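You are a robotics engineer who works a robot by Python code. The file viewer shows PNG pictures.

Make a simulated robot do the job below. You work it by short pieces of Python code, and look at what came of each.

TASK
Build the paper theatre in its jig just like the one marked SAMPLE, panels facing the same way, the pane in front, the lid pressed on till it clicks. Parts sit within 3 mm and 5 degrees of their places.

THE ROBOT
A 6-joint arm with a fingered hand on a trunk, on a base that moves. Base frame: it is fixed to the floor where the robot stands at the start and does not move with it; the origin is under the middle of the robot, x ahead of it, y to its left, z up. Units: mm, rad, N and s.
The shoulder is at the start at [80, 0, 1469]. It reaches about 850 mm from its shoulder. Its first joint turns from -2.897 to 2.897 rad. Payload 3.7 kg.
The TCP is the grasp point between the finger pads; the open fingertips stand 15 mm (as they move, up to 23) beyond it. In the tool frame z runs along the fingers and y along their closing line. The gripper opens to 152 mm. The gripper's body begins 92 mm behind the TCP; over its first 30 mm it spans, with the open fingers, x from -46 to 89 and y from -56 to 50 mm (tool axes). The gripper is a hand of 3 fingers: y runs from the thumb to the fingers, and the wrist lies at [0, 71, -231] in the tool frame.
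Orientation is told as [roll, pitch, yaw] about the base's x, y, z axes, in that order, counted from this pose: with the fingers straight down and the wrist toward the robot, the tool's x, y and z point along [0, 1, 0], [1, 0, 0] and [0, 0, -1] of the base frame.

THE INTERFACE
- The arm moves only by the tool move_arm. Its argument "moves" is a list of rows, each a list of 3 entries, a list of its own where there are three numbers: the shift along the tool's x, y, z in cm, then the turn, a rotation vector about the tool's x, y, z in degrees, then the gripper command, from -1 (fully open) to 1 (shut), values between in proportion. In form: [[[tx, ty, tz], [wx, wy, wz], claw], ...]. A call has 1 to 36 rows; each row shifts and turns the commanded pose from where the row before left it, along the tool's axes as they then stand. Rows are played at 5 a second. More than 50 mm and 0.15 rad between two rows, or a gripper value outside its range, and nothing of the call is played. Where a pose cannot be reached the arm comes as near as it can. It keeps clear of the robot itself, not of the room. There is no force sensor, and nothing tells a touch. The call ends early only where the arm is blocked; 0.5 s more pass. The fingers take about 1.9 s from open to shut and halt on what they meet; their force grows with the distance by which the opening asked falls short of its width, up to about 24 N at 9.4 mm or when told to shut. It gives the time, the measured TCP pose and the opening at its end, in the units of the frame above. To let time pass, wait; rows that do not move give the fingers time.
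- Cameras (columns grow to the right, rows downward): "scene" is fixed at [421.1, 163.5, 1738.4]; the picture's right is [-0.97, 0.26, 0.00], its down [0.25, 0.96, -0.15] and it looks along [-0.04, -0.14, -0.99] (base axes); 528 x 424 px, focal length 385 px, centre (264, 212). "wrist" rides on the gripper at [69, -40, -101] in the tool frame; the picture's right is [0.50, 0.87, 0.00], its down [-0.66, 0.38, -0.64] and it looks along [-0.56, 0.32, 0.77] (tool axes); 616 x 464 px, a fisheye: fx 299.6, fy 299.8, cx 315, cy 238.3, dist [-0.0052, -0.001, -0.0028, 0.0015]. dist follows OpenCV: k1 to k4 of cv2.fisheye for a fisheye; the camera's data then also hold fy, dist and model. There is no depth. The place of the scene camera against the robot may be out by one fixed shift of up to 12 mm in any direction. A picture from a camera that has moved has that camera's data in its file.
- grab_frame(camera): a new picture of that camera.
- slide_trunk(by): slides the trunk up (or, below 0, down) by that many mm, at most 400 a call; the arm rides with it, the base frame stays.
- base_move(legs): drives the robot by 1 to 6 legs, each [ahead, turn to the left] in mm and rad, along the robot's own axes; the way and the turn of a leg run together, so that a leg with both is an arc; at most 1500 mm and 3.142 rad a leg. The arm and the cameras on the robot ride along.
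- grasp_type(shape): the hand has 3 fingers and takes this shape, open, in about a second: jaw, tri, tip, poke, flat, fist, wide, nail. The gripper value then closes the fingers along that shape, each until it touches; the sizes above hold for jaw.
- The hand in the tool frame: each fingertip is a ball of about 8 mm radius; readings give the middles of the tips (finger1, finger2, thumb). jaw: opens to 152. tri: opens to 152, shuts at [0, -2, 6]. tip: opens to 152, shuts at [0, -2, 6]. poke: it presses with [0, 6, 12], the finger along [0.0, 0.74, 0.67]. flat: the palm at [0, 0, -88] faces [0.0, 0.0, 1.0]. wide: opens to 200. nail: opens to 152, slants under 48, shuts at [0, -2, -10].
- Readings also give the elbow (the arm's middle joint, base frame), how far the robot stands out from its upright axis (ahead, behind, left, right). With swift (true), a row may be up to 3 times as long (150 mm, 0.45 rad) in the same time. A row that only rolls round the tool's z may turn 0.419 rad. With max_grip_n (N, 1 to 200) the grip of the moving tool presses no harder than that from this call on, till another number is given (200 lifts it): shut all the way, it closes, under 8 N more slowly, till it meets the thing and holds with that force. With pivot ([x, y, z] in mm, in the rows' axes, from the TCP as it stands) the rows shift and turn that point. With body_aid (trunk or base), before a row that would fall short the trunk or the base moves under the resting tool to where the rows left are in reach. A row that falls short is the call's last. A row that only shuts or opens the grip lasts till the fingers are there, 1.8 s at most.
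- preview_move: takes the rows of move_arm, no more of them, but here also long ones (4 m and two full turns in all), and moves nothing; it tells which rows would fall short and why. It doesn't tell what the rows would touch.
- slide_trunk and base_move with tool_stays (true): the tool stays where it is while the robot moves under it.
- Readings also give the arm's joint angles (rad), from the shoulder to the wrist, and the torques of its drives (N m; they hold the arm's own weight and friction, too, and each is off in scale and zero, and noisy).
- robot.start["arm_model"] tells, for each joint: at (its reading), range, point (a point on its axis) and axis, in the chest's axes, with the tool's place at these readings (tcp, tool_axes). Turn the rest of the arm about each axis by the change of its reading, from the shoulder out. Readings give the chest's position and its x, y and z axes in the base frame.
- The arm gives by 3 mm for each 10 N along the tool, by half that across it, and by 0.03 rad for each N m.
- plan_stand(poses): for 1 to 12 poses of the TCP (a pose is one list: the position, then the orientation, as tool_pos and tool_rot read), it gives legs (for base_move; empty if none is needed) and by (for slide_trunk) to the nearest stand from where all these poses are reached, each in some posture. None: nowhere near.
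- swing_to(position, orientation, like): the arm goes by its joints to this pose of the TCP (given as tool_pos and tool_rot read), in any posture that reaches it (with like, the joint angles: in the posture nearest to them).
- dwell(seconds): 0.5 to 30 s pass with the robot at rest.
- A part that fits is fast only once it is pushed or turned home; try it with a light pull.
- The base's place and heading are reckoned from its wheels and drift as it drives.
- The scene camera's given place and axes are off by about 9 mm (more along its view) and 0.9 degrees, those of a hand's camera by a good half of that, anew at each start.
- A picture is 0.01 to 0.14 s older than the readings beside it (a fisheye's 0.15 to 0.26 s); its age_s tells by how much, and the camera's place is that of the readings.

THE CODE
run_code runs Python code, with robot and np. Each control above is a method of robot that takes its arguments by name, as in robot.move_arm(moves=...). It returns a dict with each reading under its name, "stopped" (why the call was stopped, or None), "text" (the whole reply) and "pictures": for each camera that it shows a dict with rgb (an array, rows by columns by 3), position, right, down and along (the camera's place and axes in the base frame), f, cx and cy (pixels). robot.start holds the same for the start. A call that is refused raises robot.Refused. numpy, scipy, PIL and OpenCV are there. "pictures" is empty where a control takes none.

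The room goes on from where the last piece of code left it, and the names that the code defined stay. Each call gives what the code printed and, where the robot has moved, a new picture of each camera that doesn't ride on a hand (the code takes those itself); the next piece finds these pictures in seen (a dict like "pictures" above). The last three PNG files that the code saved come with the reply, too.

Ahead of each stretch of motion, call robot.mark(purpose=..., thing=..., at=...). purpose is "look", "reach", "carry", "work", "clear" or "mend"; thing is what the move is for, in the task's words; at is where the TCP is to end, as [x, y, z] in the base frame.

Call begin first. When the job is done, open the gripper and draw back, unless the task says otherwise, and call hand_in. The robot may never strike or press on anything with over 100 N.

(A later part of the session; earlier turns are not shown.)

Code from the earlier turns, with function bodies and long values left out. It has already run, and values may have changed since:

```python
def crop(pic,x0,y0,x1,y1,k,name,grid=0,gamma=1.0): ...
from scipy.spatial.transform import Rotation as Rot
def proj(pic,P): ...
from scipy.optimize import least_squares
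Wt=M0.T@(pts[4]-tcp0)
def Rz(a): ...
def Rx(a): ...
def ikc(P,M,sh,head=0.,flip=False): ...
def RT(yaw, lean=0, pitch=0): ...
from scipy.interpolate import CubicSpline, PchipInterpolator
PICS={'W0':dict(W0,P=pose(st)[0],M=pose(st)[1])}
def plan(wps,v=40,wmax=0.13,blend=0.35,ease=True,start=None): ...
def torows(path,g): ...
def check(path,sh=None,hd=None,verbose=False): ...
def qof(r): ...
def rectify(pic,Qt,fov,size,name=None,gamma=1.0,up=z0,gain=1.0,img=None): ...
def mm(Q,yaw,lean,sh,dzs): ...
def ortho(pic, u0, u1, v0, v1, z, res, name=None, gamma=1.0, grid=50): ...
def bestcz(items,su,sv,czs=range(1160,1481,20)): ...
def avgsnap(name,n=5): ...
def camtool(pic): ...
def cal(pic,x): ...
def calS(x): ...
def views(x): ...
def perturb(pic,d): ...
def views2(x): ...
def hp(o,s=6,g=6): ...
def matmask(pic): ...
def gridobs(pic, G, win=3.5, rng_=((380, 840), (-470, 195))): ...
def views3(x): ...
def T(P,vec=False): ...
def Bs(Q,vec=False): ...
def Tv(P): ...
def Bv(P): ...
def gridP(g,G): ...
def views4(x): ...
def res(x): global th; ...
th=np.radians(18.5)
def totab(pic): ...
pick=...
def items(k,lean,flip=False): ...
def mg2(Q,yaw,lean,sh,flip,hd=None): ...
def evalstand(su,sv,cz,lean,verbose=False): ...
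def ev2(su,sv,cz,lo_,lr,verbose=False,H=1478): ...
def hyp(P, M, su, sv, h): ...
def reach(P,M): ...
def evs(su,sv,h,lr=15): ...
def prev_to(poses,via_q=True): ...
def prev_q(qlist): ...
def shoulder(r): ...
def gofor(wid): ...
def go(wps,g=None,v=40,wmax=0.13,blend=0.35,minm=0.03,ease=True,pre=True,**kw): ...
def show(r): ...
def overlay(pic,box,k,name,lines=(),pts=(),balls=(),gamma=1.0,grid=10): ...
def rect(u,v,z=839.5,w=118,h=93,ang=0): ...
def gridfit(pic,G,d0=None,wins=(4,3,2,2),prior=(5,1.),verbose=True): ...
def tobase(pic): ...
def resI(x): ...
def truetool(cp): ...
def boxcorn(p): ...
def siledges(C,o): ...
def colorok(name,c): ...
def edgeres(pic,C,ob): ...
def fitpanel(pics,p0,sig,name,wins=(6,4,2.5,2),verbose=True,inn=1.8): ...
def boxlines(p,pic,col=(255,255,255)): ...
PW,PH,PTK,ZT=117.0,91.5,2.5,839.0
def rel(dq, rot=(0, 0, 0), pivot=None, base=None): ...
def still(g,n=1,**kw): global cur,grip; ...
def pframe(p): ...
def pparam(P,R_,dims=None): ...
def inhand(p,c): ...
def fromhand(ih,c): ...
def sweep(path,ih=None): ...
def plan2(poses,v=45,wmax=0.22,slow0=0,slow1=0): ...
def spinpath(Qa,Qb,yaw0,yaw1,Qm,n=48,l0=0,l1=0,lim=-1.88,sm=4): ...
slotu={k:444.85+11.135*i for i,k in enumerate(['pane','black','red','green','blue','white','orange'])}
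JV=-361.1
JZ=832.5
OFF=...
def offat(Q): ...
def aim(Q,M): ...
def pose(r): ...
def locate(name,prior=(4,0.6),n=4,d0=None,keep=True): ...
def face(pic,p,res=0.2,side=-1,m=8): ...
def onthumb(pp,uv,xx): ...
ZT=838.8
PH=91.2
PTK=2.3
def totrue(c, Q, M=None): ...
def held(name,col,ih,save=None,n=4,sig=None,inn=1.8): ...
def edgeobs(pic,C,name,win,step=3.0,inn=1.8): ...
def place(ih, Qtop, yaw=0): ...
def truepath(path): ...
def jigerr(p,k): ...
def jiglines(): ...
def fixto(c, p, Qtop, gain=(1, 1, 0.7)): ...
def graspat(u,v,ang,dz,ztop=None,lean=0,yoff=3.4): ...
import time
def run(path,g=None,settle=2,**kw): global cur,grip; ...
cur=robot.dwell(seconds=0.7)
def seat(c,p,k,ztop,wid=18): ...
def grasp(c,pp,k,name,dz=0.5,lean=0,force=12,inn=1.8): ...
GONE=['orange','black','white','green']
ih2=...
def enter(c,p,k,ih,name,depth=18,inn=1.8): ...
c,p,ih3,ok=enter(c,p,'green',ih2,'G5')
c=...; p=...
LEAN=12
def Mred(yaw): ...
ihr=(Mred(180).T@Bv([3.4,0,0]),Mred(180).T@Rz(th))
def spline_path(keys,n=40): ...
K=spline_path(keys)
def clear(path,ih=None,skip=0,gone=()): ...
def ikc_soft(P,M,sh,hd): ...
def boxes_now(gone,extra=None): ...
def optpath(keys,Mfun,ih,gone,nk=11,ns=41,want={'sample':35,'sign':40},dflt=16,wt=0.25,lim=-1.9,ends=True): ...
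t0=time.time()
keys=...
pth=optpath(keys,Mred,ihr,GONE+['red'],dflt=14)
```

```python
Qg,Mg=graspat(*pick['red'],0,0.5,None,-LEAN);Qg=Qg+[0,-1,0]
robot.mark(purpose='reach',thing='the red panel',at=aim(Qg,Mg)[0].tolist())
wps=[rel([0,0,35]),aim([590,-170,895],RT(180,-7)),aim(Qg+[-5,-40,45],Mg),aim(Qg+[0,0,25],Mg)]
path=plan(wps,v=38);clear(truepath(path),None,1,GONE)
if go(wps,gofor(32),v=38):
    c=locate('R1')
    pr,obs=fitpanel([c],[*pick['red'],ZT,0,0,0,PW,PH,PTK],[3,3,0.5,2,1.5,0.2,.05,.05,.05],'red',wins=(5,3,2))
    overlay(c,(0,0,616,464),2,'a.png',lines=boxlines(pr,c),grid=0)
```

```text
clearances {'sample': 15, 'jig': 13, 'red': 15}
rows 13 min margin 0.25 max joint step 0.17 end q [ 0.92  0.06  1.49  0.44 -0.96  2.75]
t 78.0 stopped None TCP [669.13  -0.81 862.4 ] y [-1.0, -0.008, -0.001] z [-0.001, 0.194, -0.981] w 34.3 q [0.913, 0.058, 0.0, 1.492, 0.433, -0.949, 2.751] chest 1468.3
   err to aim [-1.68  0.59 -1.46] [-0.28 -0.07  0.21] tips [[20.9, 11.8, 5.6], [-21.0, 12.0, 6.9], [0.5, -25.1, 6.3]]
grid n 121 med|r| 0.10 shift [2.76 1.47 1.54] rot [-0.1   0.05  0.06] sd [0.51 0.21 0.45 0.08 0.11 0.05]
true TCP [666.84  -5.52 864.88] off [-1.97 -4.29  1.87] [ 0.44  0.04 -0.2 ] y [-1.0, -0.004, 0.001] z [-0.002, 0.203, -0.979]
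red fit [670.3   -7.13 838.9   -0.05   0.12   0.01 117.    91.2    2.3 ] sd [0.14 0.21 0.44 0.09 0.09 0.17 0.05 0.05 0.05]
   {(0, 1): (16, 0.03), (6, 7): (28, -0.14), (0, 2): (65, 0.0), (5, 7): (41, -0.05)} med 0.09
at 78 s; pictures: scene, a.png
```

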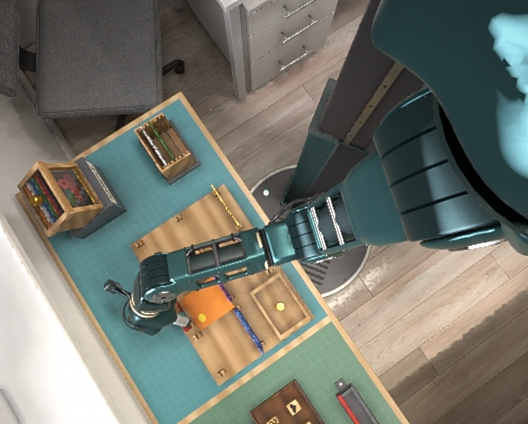

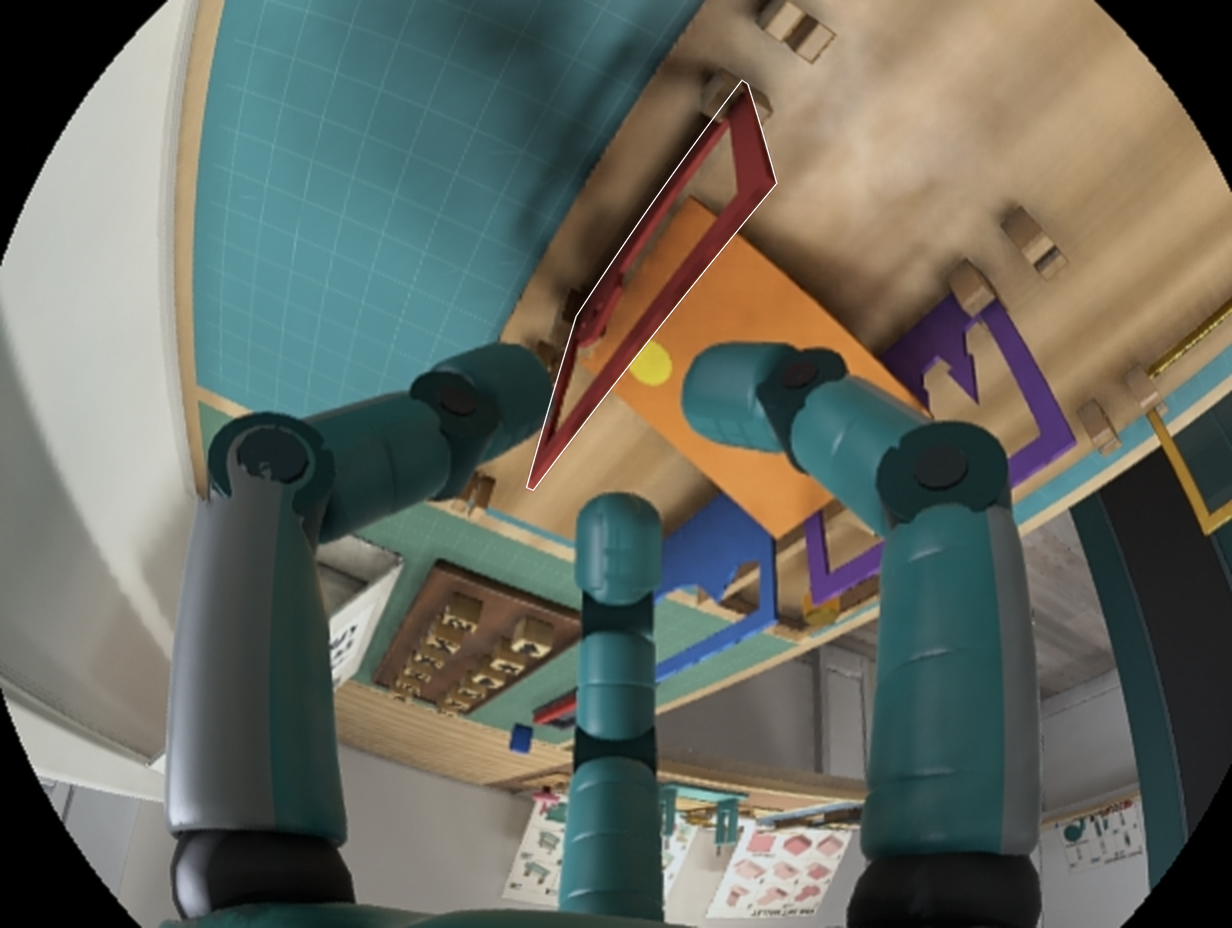

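```python
c,p,ih=grasp(c,pr,'red','R2',dz=0.5,lean=-LEAN)
```

```text
rows 4 min margin 0.25 max joint step 0.04 end q [ 0.92  0.08  1.37  0.48 -0.86  2.69]
t 79.2 stopped None TCP [668.08  -3.31 837.4 ] y [-1.0, -0.006, -0.001] z [-0.0, 0.194, -0.981] w 34.3 q [0.925, 0.075, 0.0, 1.37, 0.478, -0.862, 2.679] chest 1468.3
   err to aim [-0.79 -0.48 -0.13] [-0.39 -0.02  0.22] tips [[20.9, 11.8, 5.6], [-21.0, 12.0, 6.9], [0.5, -25.1, 6.3]]
t 82.0 stopped None TCP [667.99  -2.96 837.3 ] y [-1.0, -0.008, -0.001] z [-0.001, 0.194, -0.981] w 3.2 q [0.925, 0.075, 0.0, 1.37, 0.476, -0.86, 2.681] chest 1468.3
   tips [[5.7, 4.3, 4.6], [-6.6, 3.2, 5.0], [-0.3, -8.8, 6.5]]
grid n 132 med|r| 0.09 shift [ 0.96 -0.92 -0.53] rot [0.1  0.12 0.05] sd [0.37 0.15 0.33 0.06 0.09 0.04]
true TCP [666.26  -9.16 838.61] off [-2.08 -5.51  1.12] [ 0.58  0.14 -0.17] y [-1.0, -0.004, -0.001] z [0.0, 0.205, -0.979]
red fit [670.24  -7.27 839.64  -0.02   0.22  -0.8  117.    91.2    2.31] sd [0.3  0.31 0.74 0.12 0.12 0.24 0.05 0.05 0.05]
   {(0, 1): (25, 0.05), (6, 7): (7, -0.07), (0, 2): (57, -0.02), (5, 7): (40, -0.02)} med 0.12
in hand [-2.05 -3.99 -0.63] [[0.005, -0.976, -0.219], [-1.0, -0.004, -0.005], [0.004, 0.219, -0.976]]
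at 82 s; pictures: scene, a.png
```

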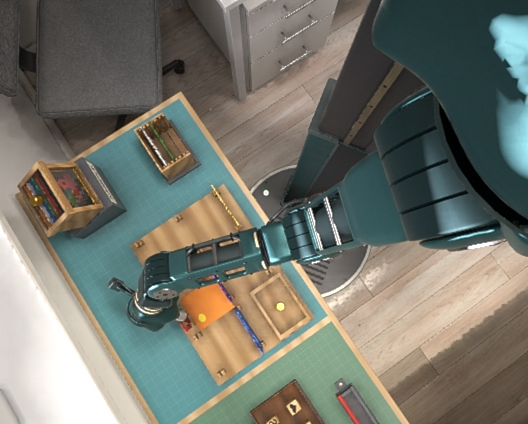

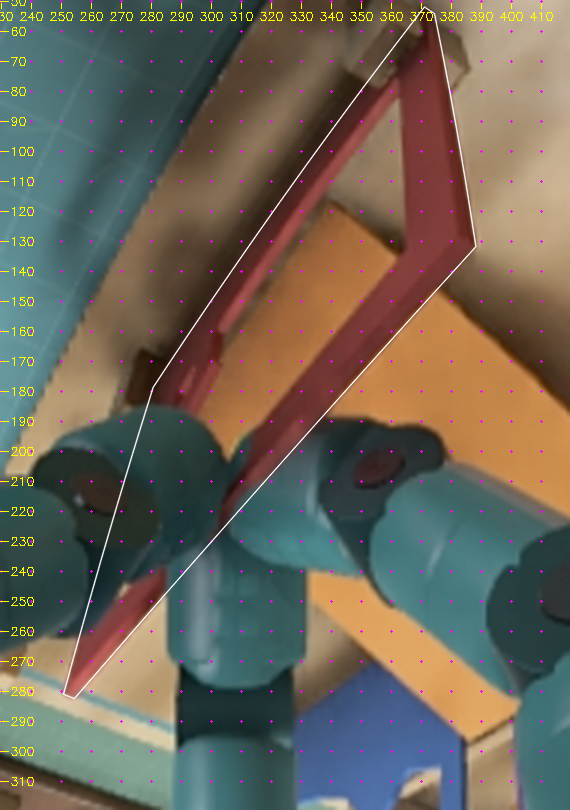

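```python
robot.mark(purpose='carry',thing='the red panel, turned round, to the third slot of the jig',at=aim([471,JV,853],Mred(360))[0].tolist())
go([rel([0,0,45])],v=13,settle=2)
c,p,ih1=held('R3','red',ih)
Qh,Mh=place(ih1,[slotu['red'],JV,JZ+PH+10],180);print(Qh)
Mp=place(ih1,[0,0,0],0)[1]
def Mred(yaw): return Rz(np.radians(yaw-180))@Mp
Q0=T(truetool(c)[0])
keys=[(*Q0,180),(668,-50,889,197),(662,-89,892,215),(658,-122,893,235),(651,-150,892,255),(643,-176,893,276),(641,-209,891,297),(617,-253,894,320),(587,-298,910,348),(536,-331,945,362),(Qh[0]+4,Qh[1]+2,Qh[2]+17,360)]
pth=optpath(keys,Mred,ih1,GONE+['red'],dflt=14,want={'sample':35,'sign':40,'jig':18,'orangeLow2':8})
path=plan2(pth[1:]+[aim(Qh,Mh)],v=24,wmax=0.12)
check(path,verbose=True);clear(truepath(path[:-3]),ih1,0,GONE+['red'])
print(robot.preview_move(moves=torows(path,1)[:36])['text'])
```

```text
rows 5 min margin 0.23 max joint step 0.05 end q [ 0.93  0.05  1.57  0.42 -1.02  2.77]
t 83.5 stopped None TCP [669.64  -1.51 882.5 ] y [-1.0, -0.006, 0.004] z [-0.005, 0.2, -0.98] w 3.3 q [0.92, 0.056, 0.0, 1.566, 0.419, -1.025, 2.784] chest 1468.3
   err to aim [1.3  2.14 0.02] [ 0.25  0.43 -0.02] tips [[6.2, 3.1, 4.7], [-6.6, 3.2, 5.0], [-0.3, -8.8, 6.5]]
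grid n 141 med|r| 0.11 shift [ 1.14 -0.31 -0.58] rot [0.06 0.15 0.12] sd [0.38 0.25 0.48 0.08 0.07 0.04]
true TCP [667.09  -7.58 884.41] off [-1.8  -5.1   1.05] [ 0.55  0.2  -0.09] y [-1.0, -0.003, 0.006] z [-0.007, 0.21, -0.978]
red fit [671.24  -5.77 885.64  -0.06   1.45  -0.99 117.    91.2    2.3 ] sd [0.31 0.31 0.75 0.1  0.11 0.22 0.05 0.05 0.05]
   {(0, 1): (26, 0.01), (6, 7): (7, -0.01), (0, 2): (55, -0.04), (5, 7): (51, 0.01)} med 0.08
in hand [-2.03 -4.15 -0.85] tilt(deg about tool x,y,z) [-0.81  0.44  0.16] tips [[6.2, 3.1, 4.7], [-6.6, 3.2, 5.0], [-0.3, -8.8, 6.5]] 3.3
[ 471.24 -359.3   932.33]
cost 21.8
[[ 667.   -8.  884.  180.    0.    0.]
 [ 666.  -57.  889.  201.    0.    0.]
 [ 662.  -99.  892.  222.    0.    0.]
 [ 656. -132.  893.  242.    0.   -0.]
 [ 647. -159.  894.  261.   -2.   -2.]
 [ 639. -190.  892.  281.   -5.   -6.]
 [ 630. -233.  888.  302.   -7.   -9.]
 [ 608. -268.  889.  327.   -6.   -7.]
 [ 590. -306.  912.  352.   -2.   -3.]
 [ 543. -341.  942.  365.   -1.   -1.]
 [ 475. -357.  949.  360.    0.    0.]]
[669.  -2. 883.] [ 0.92  0.06  1.57  0.42 -1.03  2.78] 0.22
[669.  -8. 884.] [ 0.95  0.07  1.56  0.47 -1.05  2.71] 0.3
[670. -19. 885.] [ 1.01  0.09  1.52  0.56 -1.1   2.57] 0.43
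[669. -35. 886.] [ 1.06  0.15  1.46  0.63 -1.2   2.41] 0.59
[669. -50. 888.] [ 1.11  0.2   1.39  0.69 -1.29  2.26] 0.72
[668. -65. 889.] [ 1.14  0.26  1.31  0.72 -1.38  2.13] 0.63
[667. -79. 890.] [ 1.17  0.32  1.23  0.74 -1.46  2.01] 0.55
[666. -92. 891.] [ 1.19  0.38  1.14  0.74 -1.53  1.88] 0.48
[ 664. -104.  891.] [ 1.21  0.43  1.05  0.74 -1.59  1.76] 0.41
[ 663. -115.  892.] [ 1.22  0.49  0.95  0.72 -1.65  1.63] 0.36
[ 661. -125.  892.] [ 1.22  0.54  0.87  0.68 -1.7   1.51] 0.31
[ 658. -135.  892.] [ 1.23  0.58  0.8   0.64 -1.74  1.39] 0.27
[ 655. -145.  893.] [ 1.23  0.6   0.76  0.59 -1.78  1.28] 0.23
[ 652. -154.  893.] [ 1.23  0.62  0.74  0.54 -1.82  1.17] 0.19
[ 649. -163.  893.] [ 1.23  0.62  0.73  0.47 -1.85  1.05] 0.15
[ 646. -173.  893.] [ 1.22  0.63  0.74  0.41 -1.88  0.94] 0.13
[ 644. -185.  892.] [ 1.22  0.63  0.74  0.33 -1.9   0.83] 0.11
[ 642. -199.  891.] [ 1.23  0.63  0.74  0.25 -1.9   0.71] 0.1
[ 639. -213.  889.] [ 1.23  0.63  0.73  0.16 -1.9   0.59] 0.1
[ 635. -225.  888.] [ 1.23  0.63  0.73  0.08 -1.9   0.47] 0.11
[ 630. -236.  887.] [ 1.24  0.62  0.74 -0.01 -1.9   0.35] 0.11
[ 624. -246.  886.] [ 1.24  0.61  0.75 -0.1  -1.9   0.23] 0.1
[ 618. -254.  887.] [ 1.25  0.61  0.76 -0.18 -1.91  0.11] 0.1
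[ 613. -263.  889.] [ 1.25  0.6   0.77 -0.26 -1.91 -0.02] 0.1
[ 609. -272.  893.] [ 1.25  0.6   0.78 -0.35 -1.91 -0.14] 0.1
[ 605. -282.  899.] [ 1.26  0.6   0.8  -0.43 -1.91 -0.27] 0.1
[ 600. -292.  907.] [ 1.27  0.59  0.84 -0.51 -1.9  -0.42] 0.1
[ 590. -305.  917.] [ 1.29  0.56  0.92 -0.59 -1.9  -0.59] 0.1
[ 575. -318.  929.] [ 1.33  0.52  1.03 -0.66 -1.9  -0.76] 0.11
[ 557. -330.  938.] [ 1.38  0.49  1.14 -0.7  -1.89 -0.89] 0.12
[ 536. -339.  946.] [ 1.42  0.45  1.22 -0.72 -1.89 -0.99] 0.12
[ 514. -345.  950.] [ 1.47  0.43  1.28 -0.74 -1.89 -1.04] 0.11
[ 490. -349.  949.] [ 1.52  0.41  1.31 -0.74 -1.91 -1.05] 0.09
[ 480. -351.  939.] [ 1.54  0.41  1.27 -0.74 -1.89 -1.02] 0.11
[ 478. -352.  931.] [ 1.54  0.41  1.24 -0.73 -1.87 -1.  ] 0.14
rows 34 min margin 0.09 max joint step 0.17 end q [ 1.54  0.41  1.24 -0.73 -1.87 -1.  ]
clearances {'sample': 33, 'jig': 16, 'orangeLow': 24, 'orangeLow2': 16, 'holders': 23}
every row is in reach
fingertips at the last pose, as now bent (base frame): [[563.0, -178.0, 924.0], [567.0, -189.0, 926.0], [553.0, -188.0, 924.0]]
at 84 s; pictures: scene
```

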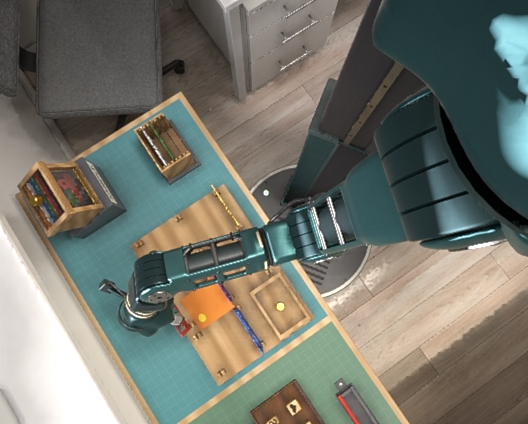

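```python
run(path,1)
c,p,ih2=held('R4','red',ih1)
def jigerr(p,k):
    C=T(boxcorn(p));b=sorted([(C[1]+C[5])/2,(C[3]+C[7])/2],key=lambda x:x[1])
    print('bottom corners rel slot: R',b[0]-[slotu[k],JV-PW/2,JZ],'L',b[1]-[slotu[k],JV+PW/2,JZ],'top',p[:3]-[slotu[k],JV,ZT],'ypr',p[3:6])
jigerr(p,'red')
overlay(c,(0,0,616,464),2,'a.png',lines=boxlines(p,c)+jiglines(),grid=0)
```

```text
t 90.8 stopped None TCP [ 475.9  -350.05  927.6 ] y [1.0, 0.005, -0.02] z [-0.018, -0.238, -0.971] w 3.3 q [1.543, 0.401, 0.0, 1.239, -0.731, -1.862, -0.997] chest 1468.3
   err to aim [-2.17  1.52 -3.78] [-0.04  0.18 -0.1 ] tips [[6.2, 3.1, 4.7], [-6.6, 3.2, 5.0], [-0.3, -8.8, 6.5]]
grid n 171 med|r| 0.09 shift [-0.21  0.17 -1.48] rot [-1.31 -0.06 -0.13] sd [0.24 0.33 0.2  0.06 0.05 0.02]
true TCP [ 469.82 -360.6   931.73] off [-7.26 -9.37  1.8 ] [-0.68  0.08 -0.31] y [1.0, 0.0, -0.02] z [-0.019, -0.251, -0.968]
red fit [ 465.47 -362.09  934.02  180.11    0.58    0.78  117.     91.2     2.3 ] sd [0.32 0.37 0.81 0.1  0.12 0.25 0.05 0.05 0.05]
   {(0, 1): (26, -0.06), (6, 7): (7, -0.04), (0, 2): (53, -0.05), (5, 7): (52, 0.02)} med 0.15
in hand [-1.99 -4.4  -1.76] tilt(deg about tool x,y,z) [-0.64  0.67 -0.12] tips [[6.2, 3.1, 4.7], [-6.6, 3.2, 5.0], [-0.3, -8.8, 6.5]] 3.3
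bottom corners rel slot: R [-0.62 -2.22 11.13] L [-0.83 -2.23  9.54] top [-1.65 -0.99 95.22] ypr [180.11   0.58   0.78]
at 91 s; pictures: scene, a.png
```

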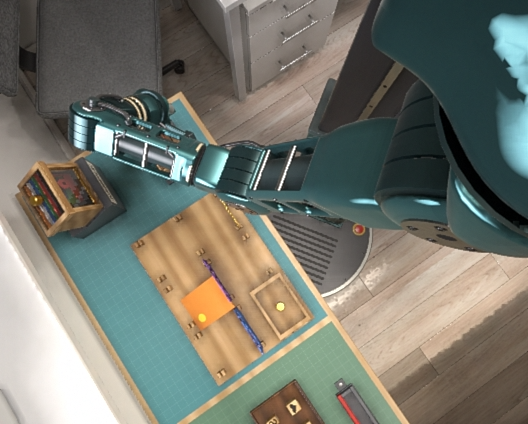

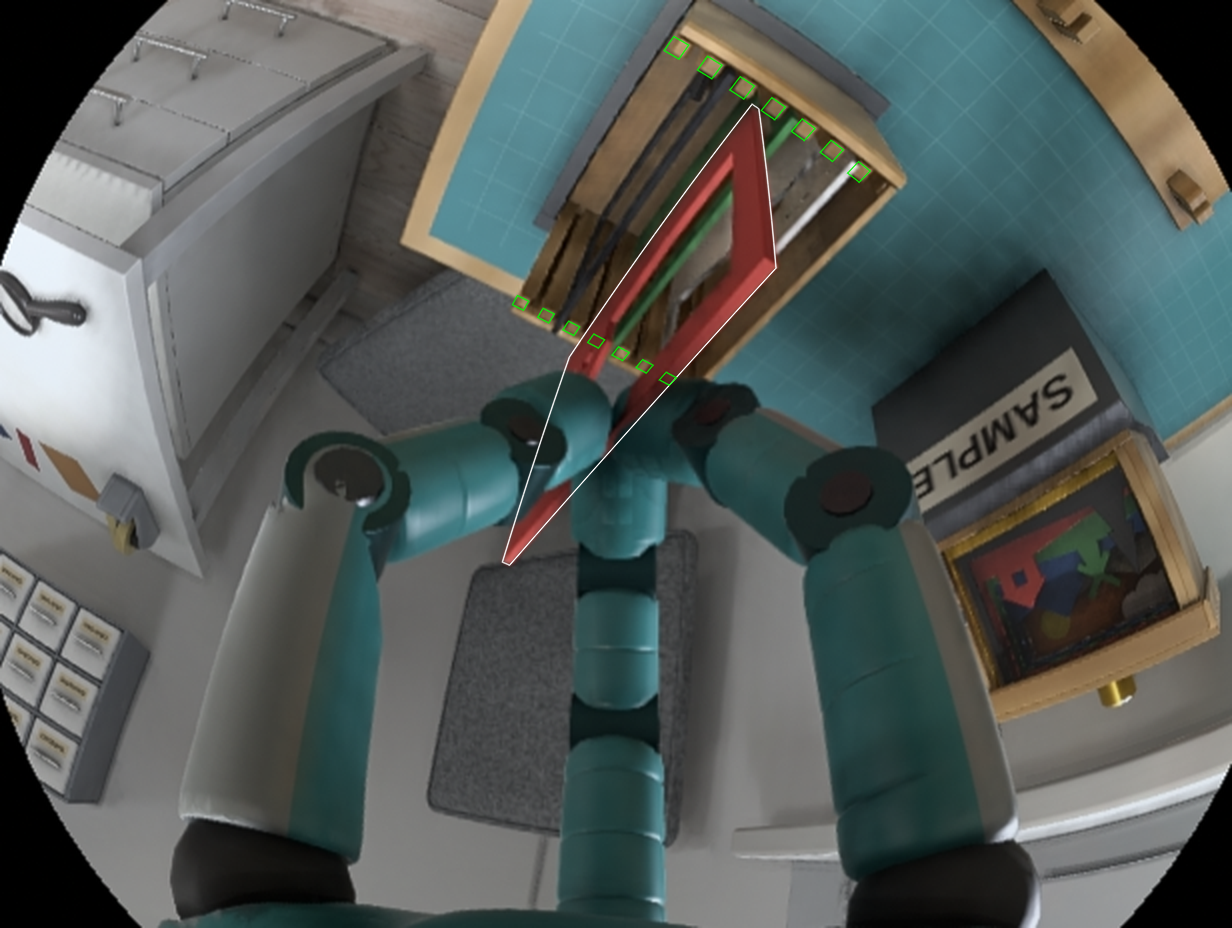

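```python
OFF.pop();nOFF=len(OFF)
A=fixto(c,p,[slotu['red'],JV,JZ+PH+3.5]);go([A],v=6)
c,p,ih2=held('R5','red',ih2);jigerr(p,'red');del OFF[nOFF:]
overlay(c,(260,10,460,200),6,'a.png',lines=boxlines(p,c)+jiglines(),gamma=0.8)
```

```text
rows 2 min margin 0.14 max joint step 0.02 end q [ 1.54  0.41  1.2  -0.73 -1.85 -0.98]
t 91.7 stopped None TCP [ 479.44 -351.13  923.3 ] y [1.0, 0.008, -0.023] z [-0.021, -0.227, -0.974] w 3.3 q [1.541, 0.414, 0.0, 1.192, -0.721, -1.847, -0.981] chest 1468.3
   err to aim [ 0.73 -1.27  0.22] [ 0.18 -0.3   0.19] tips [[6.2, 3.1, 4.7], [-6.6, 3.2, 5.0], [-0.3, -8.8, 6.5]]
grid n 170 med|r| 0.08 shift [-0.38  1.36 -1.65] rot [-1.36 -0.08  0.  ] sd [0.22 0.33 0.19 0.06 0.05 0.02]
true TCP [ 471.66 -359.7   924.16] off [-7.13 -8.37  1.57] [-0.72  0.05 -0.18] y [1.0, 0.002, -0.024] z [-0.022, -0.239, -0.971]
red fit [ 467.39 -361.29  926.24 -179.85    0.35    0.26  117.     91.2     2.3 ] sd [0.33 0.38 0.86 0.12 0.13 0.29 0.05 0.05 0.05]
   {(0, 1): (25, -0.01), (6, 7): (7, 0.01), (0, 2): (53, -0.03), (5, 7): (50, 0.0)} med 0.14
in hand [-2.01 -4.32 -1.55] tilt(deg about tool x,y,z) [ 0.01 -0.18  0.04] tips [[6.2, 3.1, 4.7], [-6.6, 3.2, 5.0], [-0.3, -8.8, 6.5]] 3.3
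bottom corners rel slot: R [ 0.98 -0.59  2.81] L [ 0.67 -0.59  2.29] top [ 0.27 -0.19 87.44] ypr [-179.85    0.35    0.26]
at 92 s; pictures: scene, a.png
```

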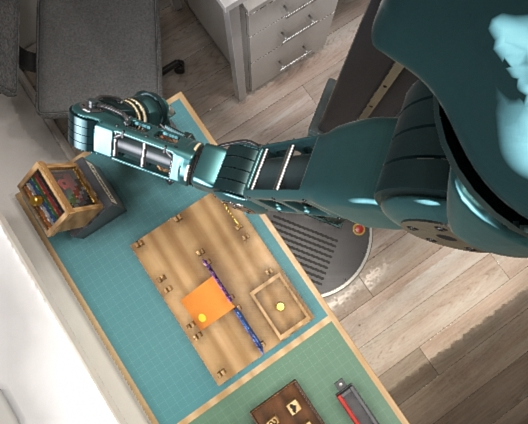

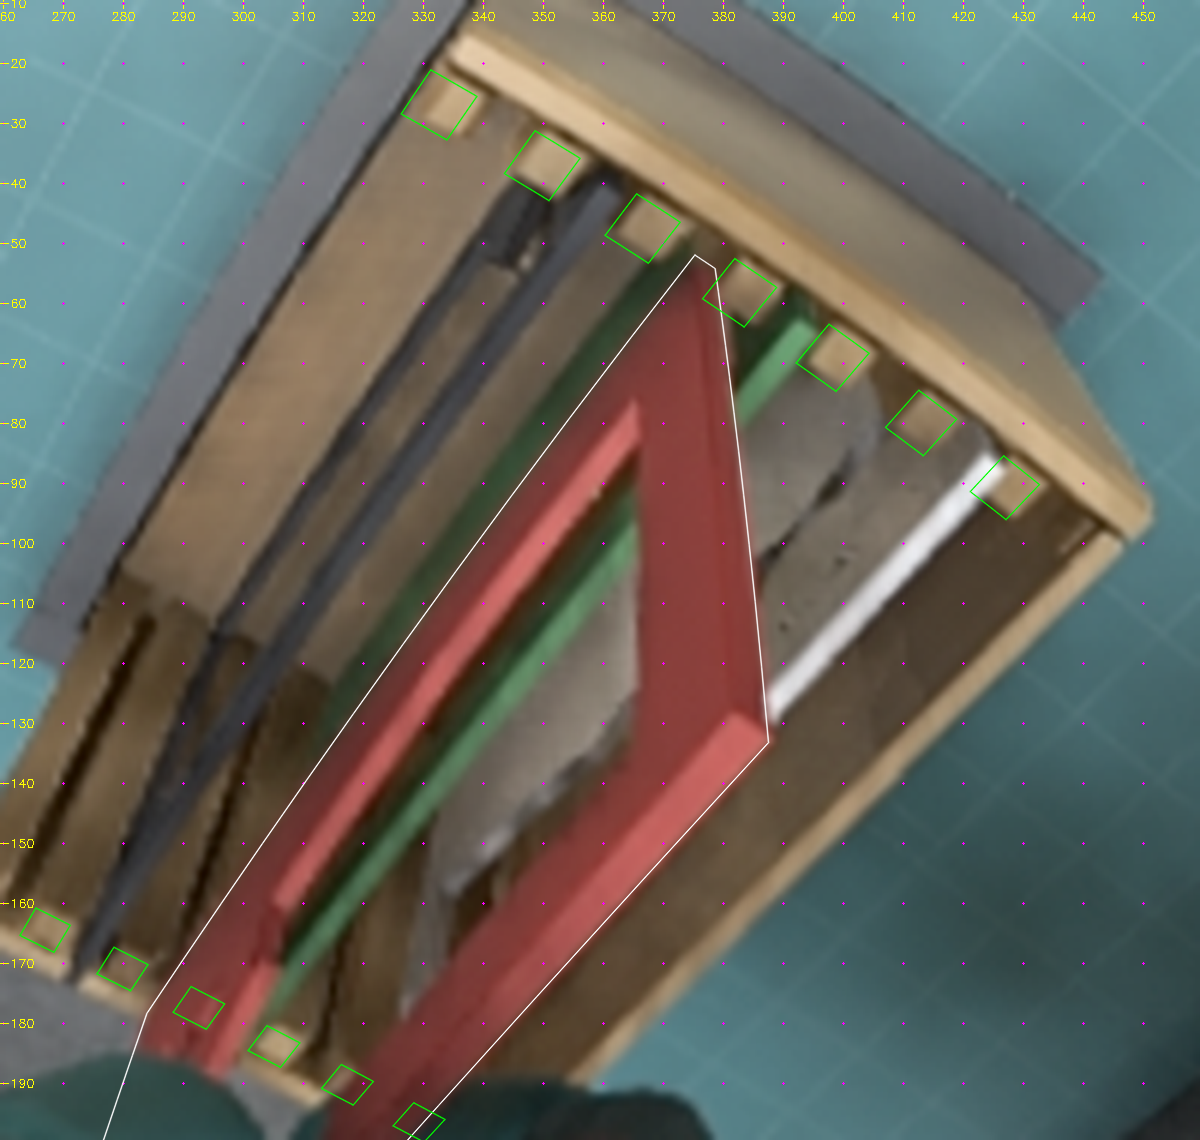

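```python
go([rel([-0.3,0.4,-21])],v=6)
c,p,ih3=held('R6','red',ih2);jigerr(p,'red');del OFF[nOFF:]
ok=np.abs(ih3[0]-ih2[0]).max()<2 and np.degrees(Rot.from_matrix(ih3[1]@ih2[1].T).magnitude())<1.8
print(ok)
if ok:
    seat(c,p,'red',861.5,11)
    c=locate('R7');del OFF[nOFF:];p,obs=fitpanel([c],[slotu['red'],JV,838.4,0,0,0,PW,PH,PTK],[2,2,4,1,1,0.2,.05,.05,.05],'red')
    overlay(c,(200,10,480,320),3,'a.png',lines=boxlines(p,c)+jiglines(),gamma=0.8)
```

```text
rows 5 min margin 0.16 max joint step 0.02 end q [ 1.54  0.43  1.1  -0.71 -1.78 -0.92]
t 93.3 stopped None TCP [ 477.93 -350.31  902.1 ] y [1.0, 0.008, -0.023] z [-0.021, -0.229, -0.973] w 3.2 q [1.541, 0.422, 0.0, 1.105, -0.709, -1.785, -0.925] chest 1468.3
   err to aim [-0.57  0.63  0.51] [-0.13  0.02  0.13] tips [[6.2, 3.1, 4.7], [-5.0, 3.1, 4.6], [-0.3, -8.8, 6.5]]
grid n 156 med|r| 0.08 shift [-0.14  0.49 -2.09] rot [-1.34 -0.06  0.01] sd [0.22 0.35 0.19 0.07 0.06 0.02]
true TCP [ 471.02 -358.58  903.92] off [-7.   -9.68  0.84] [-0.7   0.05 -0.17] y [1.0, 0.002, -0.023] z [-0.022, -0.24, -0.97]
red fit [ 466.81 -359.4   906.42 -177.48    0.13    6.88  117.     91.2     2.3 ] sd [0.95 1.08 2.73 0.48 0.33 1.55 0.05 0.05 0.05]
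   {(0, 1): (3, -0.11), (6, 7): (1, -2.03), (0, 2): (54, -0.03), (5, 7): (37, -0.04)} med 0.22
in hand [-1.37 -4.27 -2.13] tilt(deg about tool x,y,z) [-0.4  -6.6  -2.15] tips [[6.2, 3.1, 4.7], [-5.0, 3.1, 4.6], [-0.3, -8.8, 6.5]] 3.2
bottom corners rel slot: R [ 2.92 -8.73 -9.61] L [ -2.16  -9.68 -23.63] top [-0.31  1.7  67.62] ypr [-177.48    0.13    6.88]
False
at 93 s; pictures: scene
```

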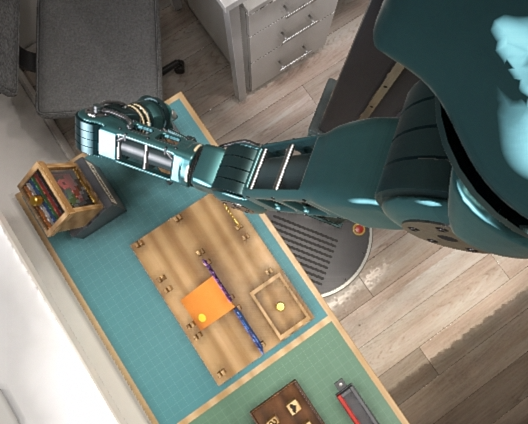

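```python
pp_=fromhand(ih2,c)
overlay(c,(240,20,440,300),4,'a.png',lines=boxlines(pp_,c)+jiglines(),gamma=0.8)
crop(PICS['R5'],240,20,440,300,4,'b.png',10,0.8)
```

```text
at 93 s; pictures: a.png, b.png
```

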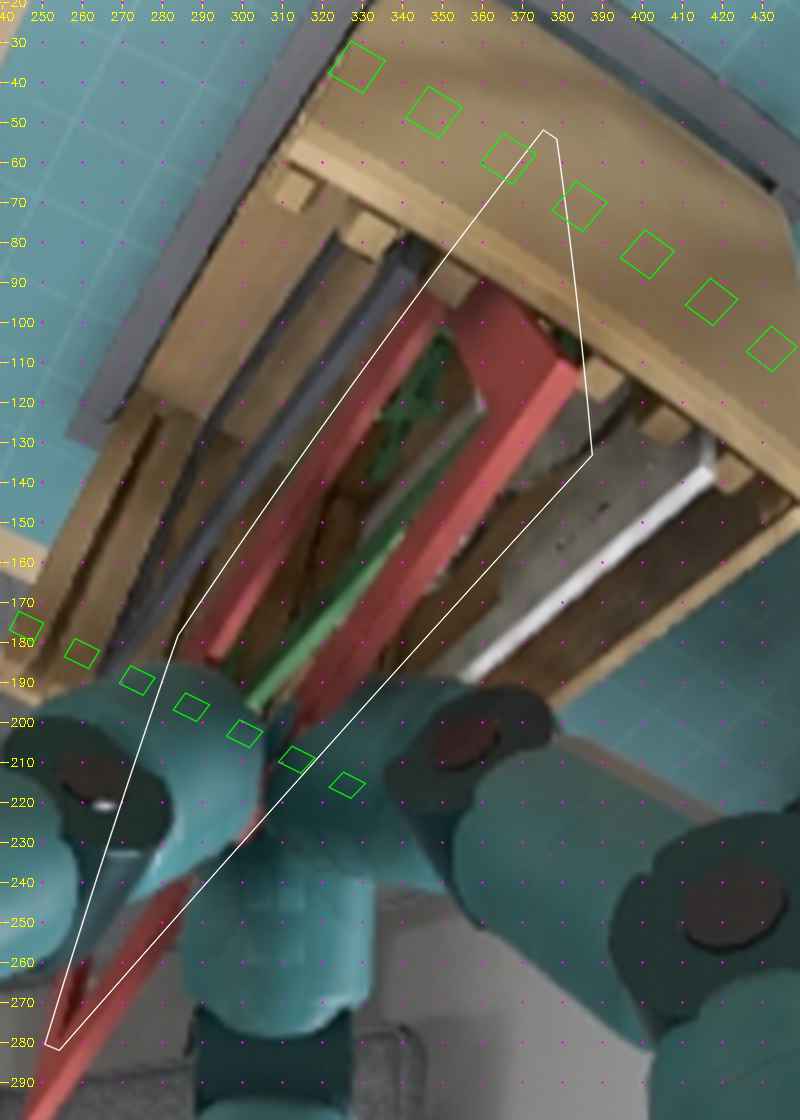

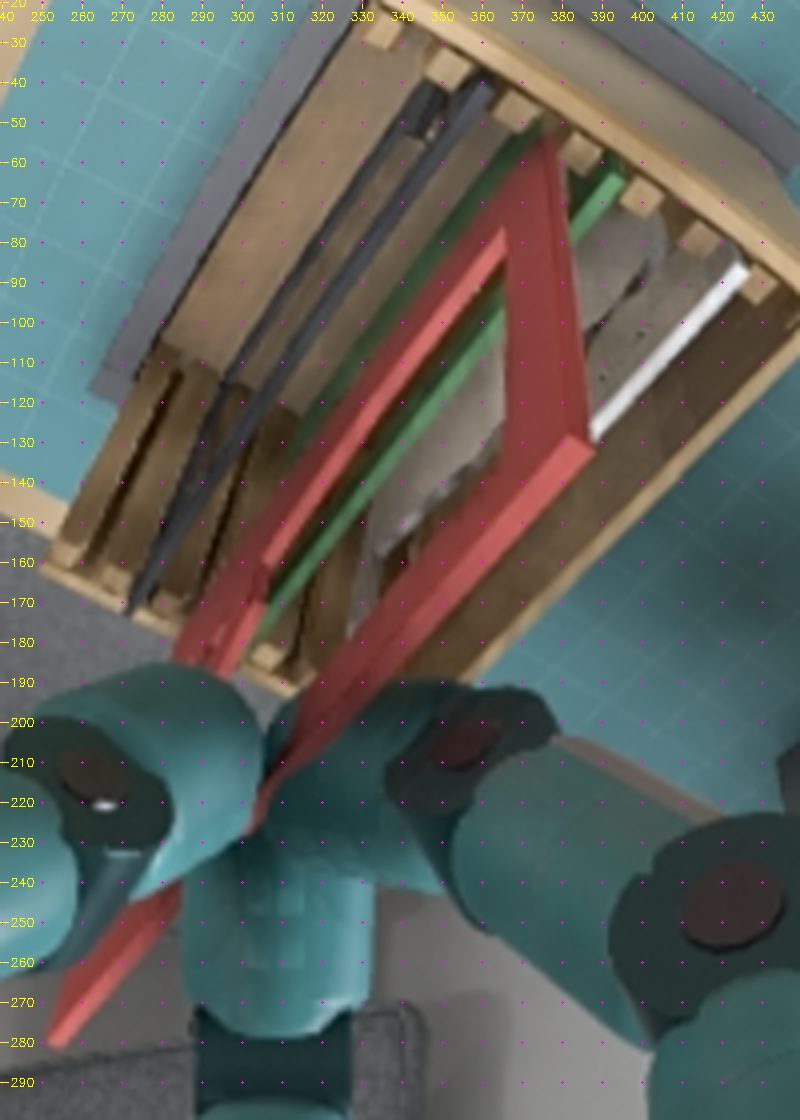

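```python
overlay(c,(180,0,520,340),4,'a.png',lines=jiglines(),gamma=0.8)
S2=robot.grab_frame(camera='scene')['pictures']['scene']
crop(S2,100,80,240,210,8,'b.png',10)
```

```text
at 93 s; pictures: a.png, b.png
```

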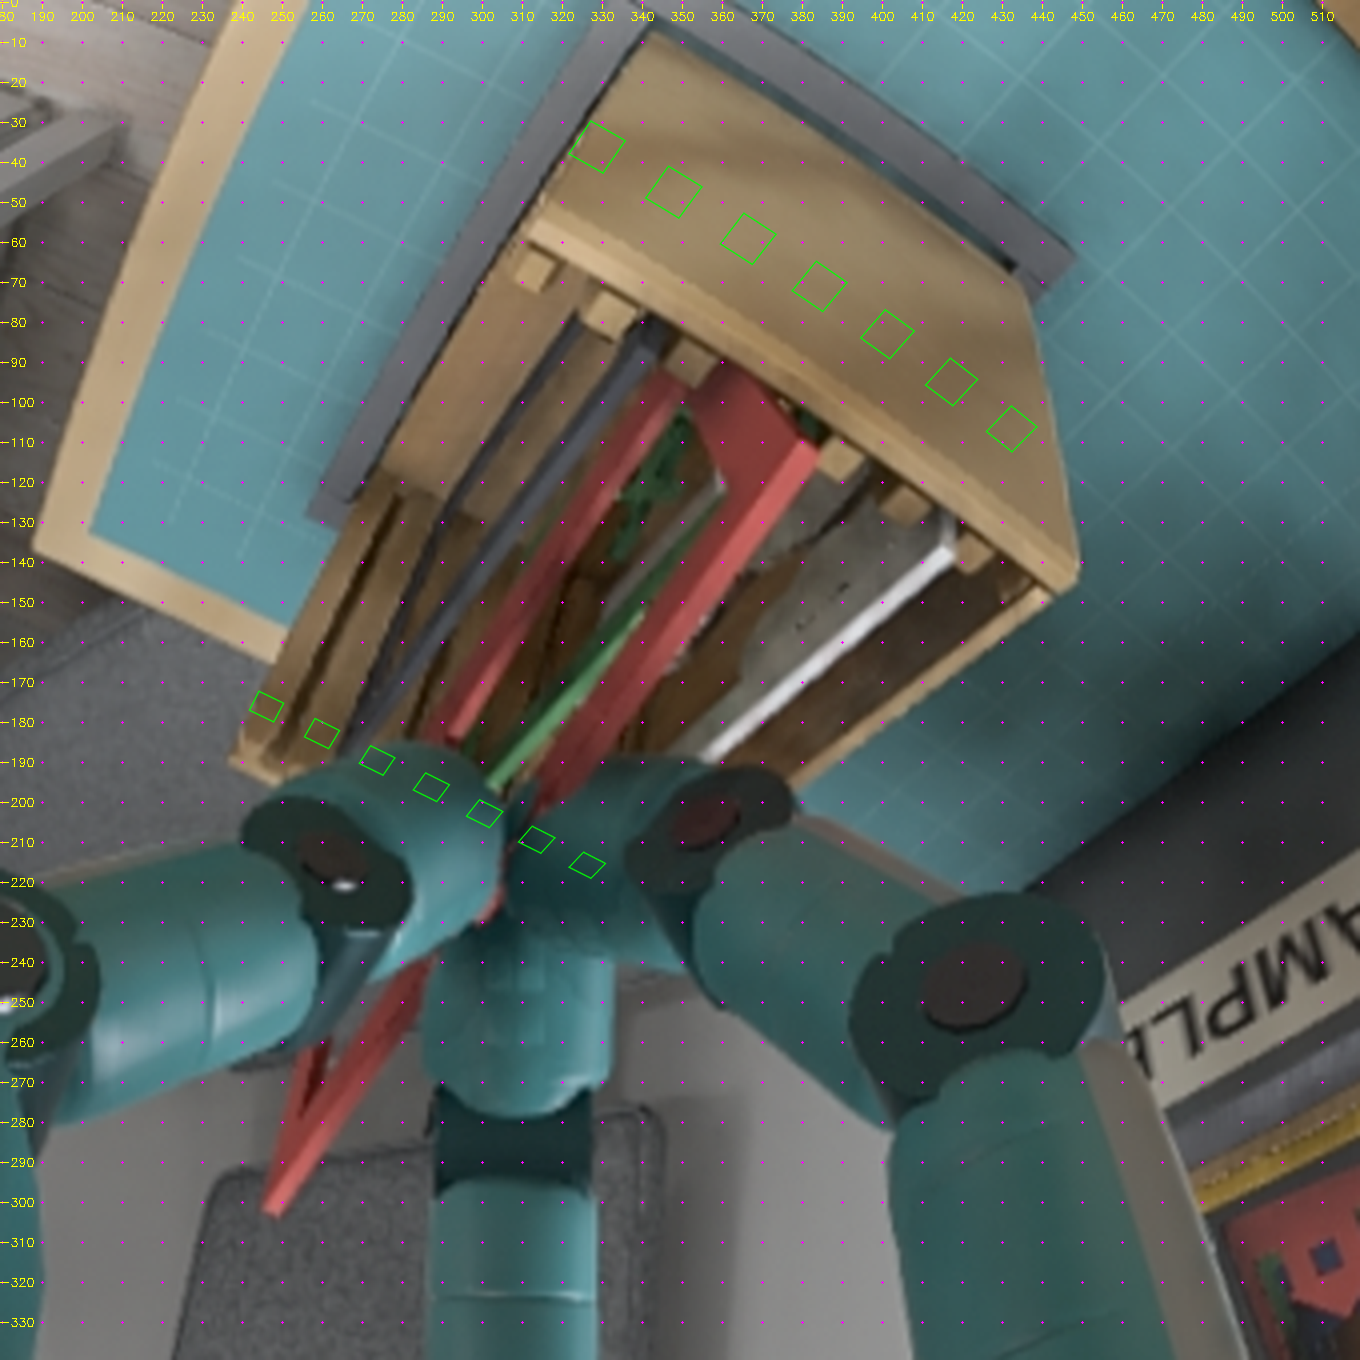

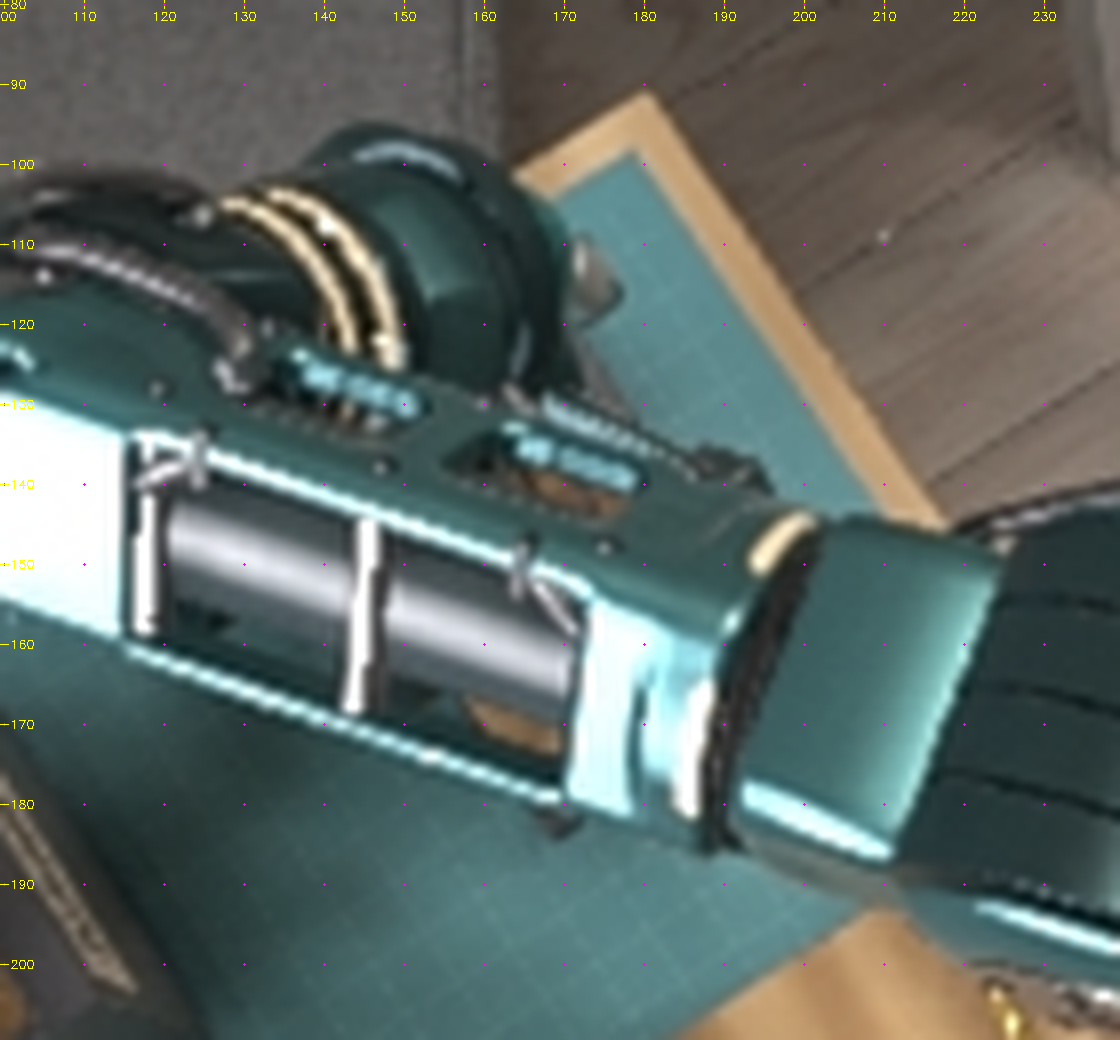

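```python
def tipped(Q,phi,d=(0,0,0)):
    pv=np.array([0,-425.3,742.3]);return Bs((np.array(Q,float)-pv)@Rx(np.radians(phi)).T+pv+d)
ribL=[(1,(331.5,78.5)),(2,(352,90.5)),(4,(389,115)),(5,(406,126)),(6,(422,138))]
def fb(x):
    r=[proj(c,tipped([439.3+11.135*i,JV+56.75,JZ],x[0],x[1:4]))[0]-uv for i,uv in ribL]
    r.append(proj(c,tipped([436.7,JV-64,JZ],x[0],x[1:4]))[0]-(237,190));r.append(x[1:4]/1.0)
    return np.concatenate(r)
sb=least_squares(fb,[8,0,0,0]);print(sb.x,sb.fun.round(1))
p0=fromhand(ih2,c);best=None
for r_ in (8,12,16,20):
    q_=p0.copy();q_[5]=r_
    pp_,ob_=fitpanel([c],q_,[2,2,2,3,3,4,.05,.05,.05],'red',wins=(8,5,3,2))
    if best is None or len(ob_[0])>best[0]: best=(len(ob_[0]),pp_)
pt=best[1];C=T(boxcorn(pt));print(C)
L=[(tipped(T(a),sb.x[0],sb.x[1:4]),col) for a,col in jiglines()]
overlay(c,(220,40,460,320),5,'a.png',lines=L+boxlines(pt,c),gamma=0.8)
Cb=(C-[0,-425.3,742.3]-sb.x[1:4])@Rx(np.radians(sb.x[0]))+[0,-425.3,742.3];print('in box frame',Cb-[slotu['red'],JV,JZ])
```

```text
[ 8.19  0.78  0.58 -0.35] [ 0.7  0.  -0.1 -0.1 -0.1 -0.5 -0.2  0.4 -0.4 -0.  -0.9  0.4  0.8  0.6 -0.3]
red fit [ 466.84 -359.59  906.4  -180.06    0.81   15.43  117.     91.2     2.3 ] sd [0.29 0.34 0.9  0.21 0.11 0.59 0.05 0.05 0.05]
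   {(0, 1): (10, -0.07), (6, 7): (11, -0.02), (0, 2): (58, -0.02), (5, 7): (34, -0.0)} med 0.16
red fit [ 466.88 -359.63  906.3  -180.07    0.81   15.49  117.     91.2     2.3 ] sd [0.29 0.33 0.89 0.2  0.11 0.58 0.05 0.05 0.05]
   {(0, 1): (9, 0.09), (6, 7): (12, -0.03), (0, 2): (57, -0.02), (5, 7): (34, 0.02)} med 0.15
red fit [ 466.92 -359.63  906.16 -180.12    0.81   15.62  117.     91.2     2.3 ] sd [0.29 0.33 0.88 0.2  0.1  0.57 0.05 0.05 0.05]
   {(0, 1): (9, 0.04), (6, 7): (12, -0.03), (0, 2): (57, -0.01), (5, 7): (34, 0.06)} med 0.14
red fit [ 466.93 -359.61  906.14 -180.13    0.81   15.67  117.     91.2     2.3 ] sd [0.29 0.33 0.88 0.2  0.1  0.57 0.05 0.05 0.05]
   {(0, 1): (9, 0.02), (6, 7): (12, -0.03), (0, 2): (57, -0.0), (5, 7): (34, 0.04)} med 0.14
[[ 468.27 -303.2   890.85]
 [ 469.49 -327.47  802.95]
 [ 467.72 -415.98  921.98]
 [ 468.93 -440.25  834.08]
 [ 465.97 -303.2   890.82]
 [ 467.19 -327.47  802.92]
 [ 465.42 -415.98  921.95]
 [ 466.63 -440.25  834.05]]
in box frame [[  0.37  77.29  39.88]
 [  1.58  40.75 -43.67]
 [ -0.19 -29.91  86.75]
 [  1.03 -66.45   3.2 ]
 [ -1.93  77.28  39.85]
 [ -0.72  40.75 -43.7 ]
 [ -2.49 -29.92  86.72]
 [ -1.27 -66.45   3.17]]
at 93 s; pictures: a.png
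```

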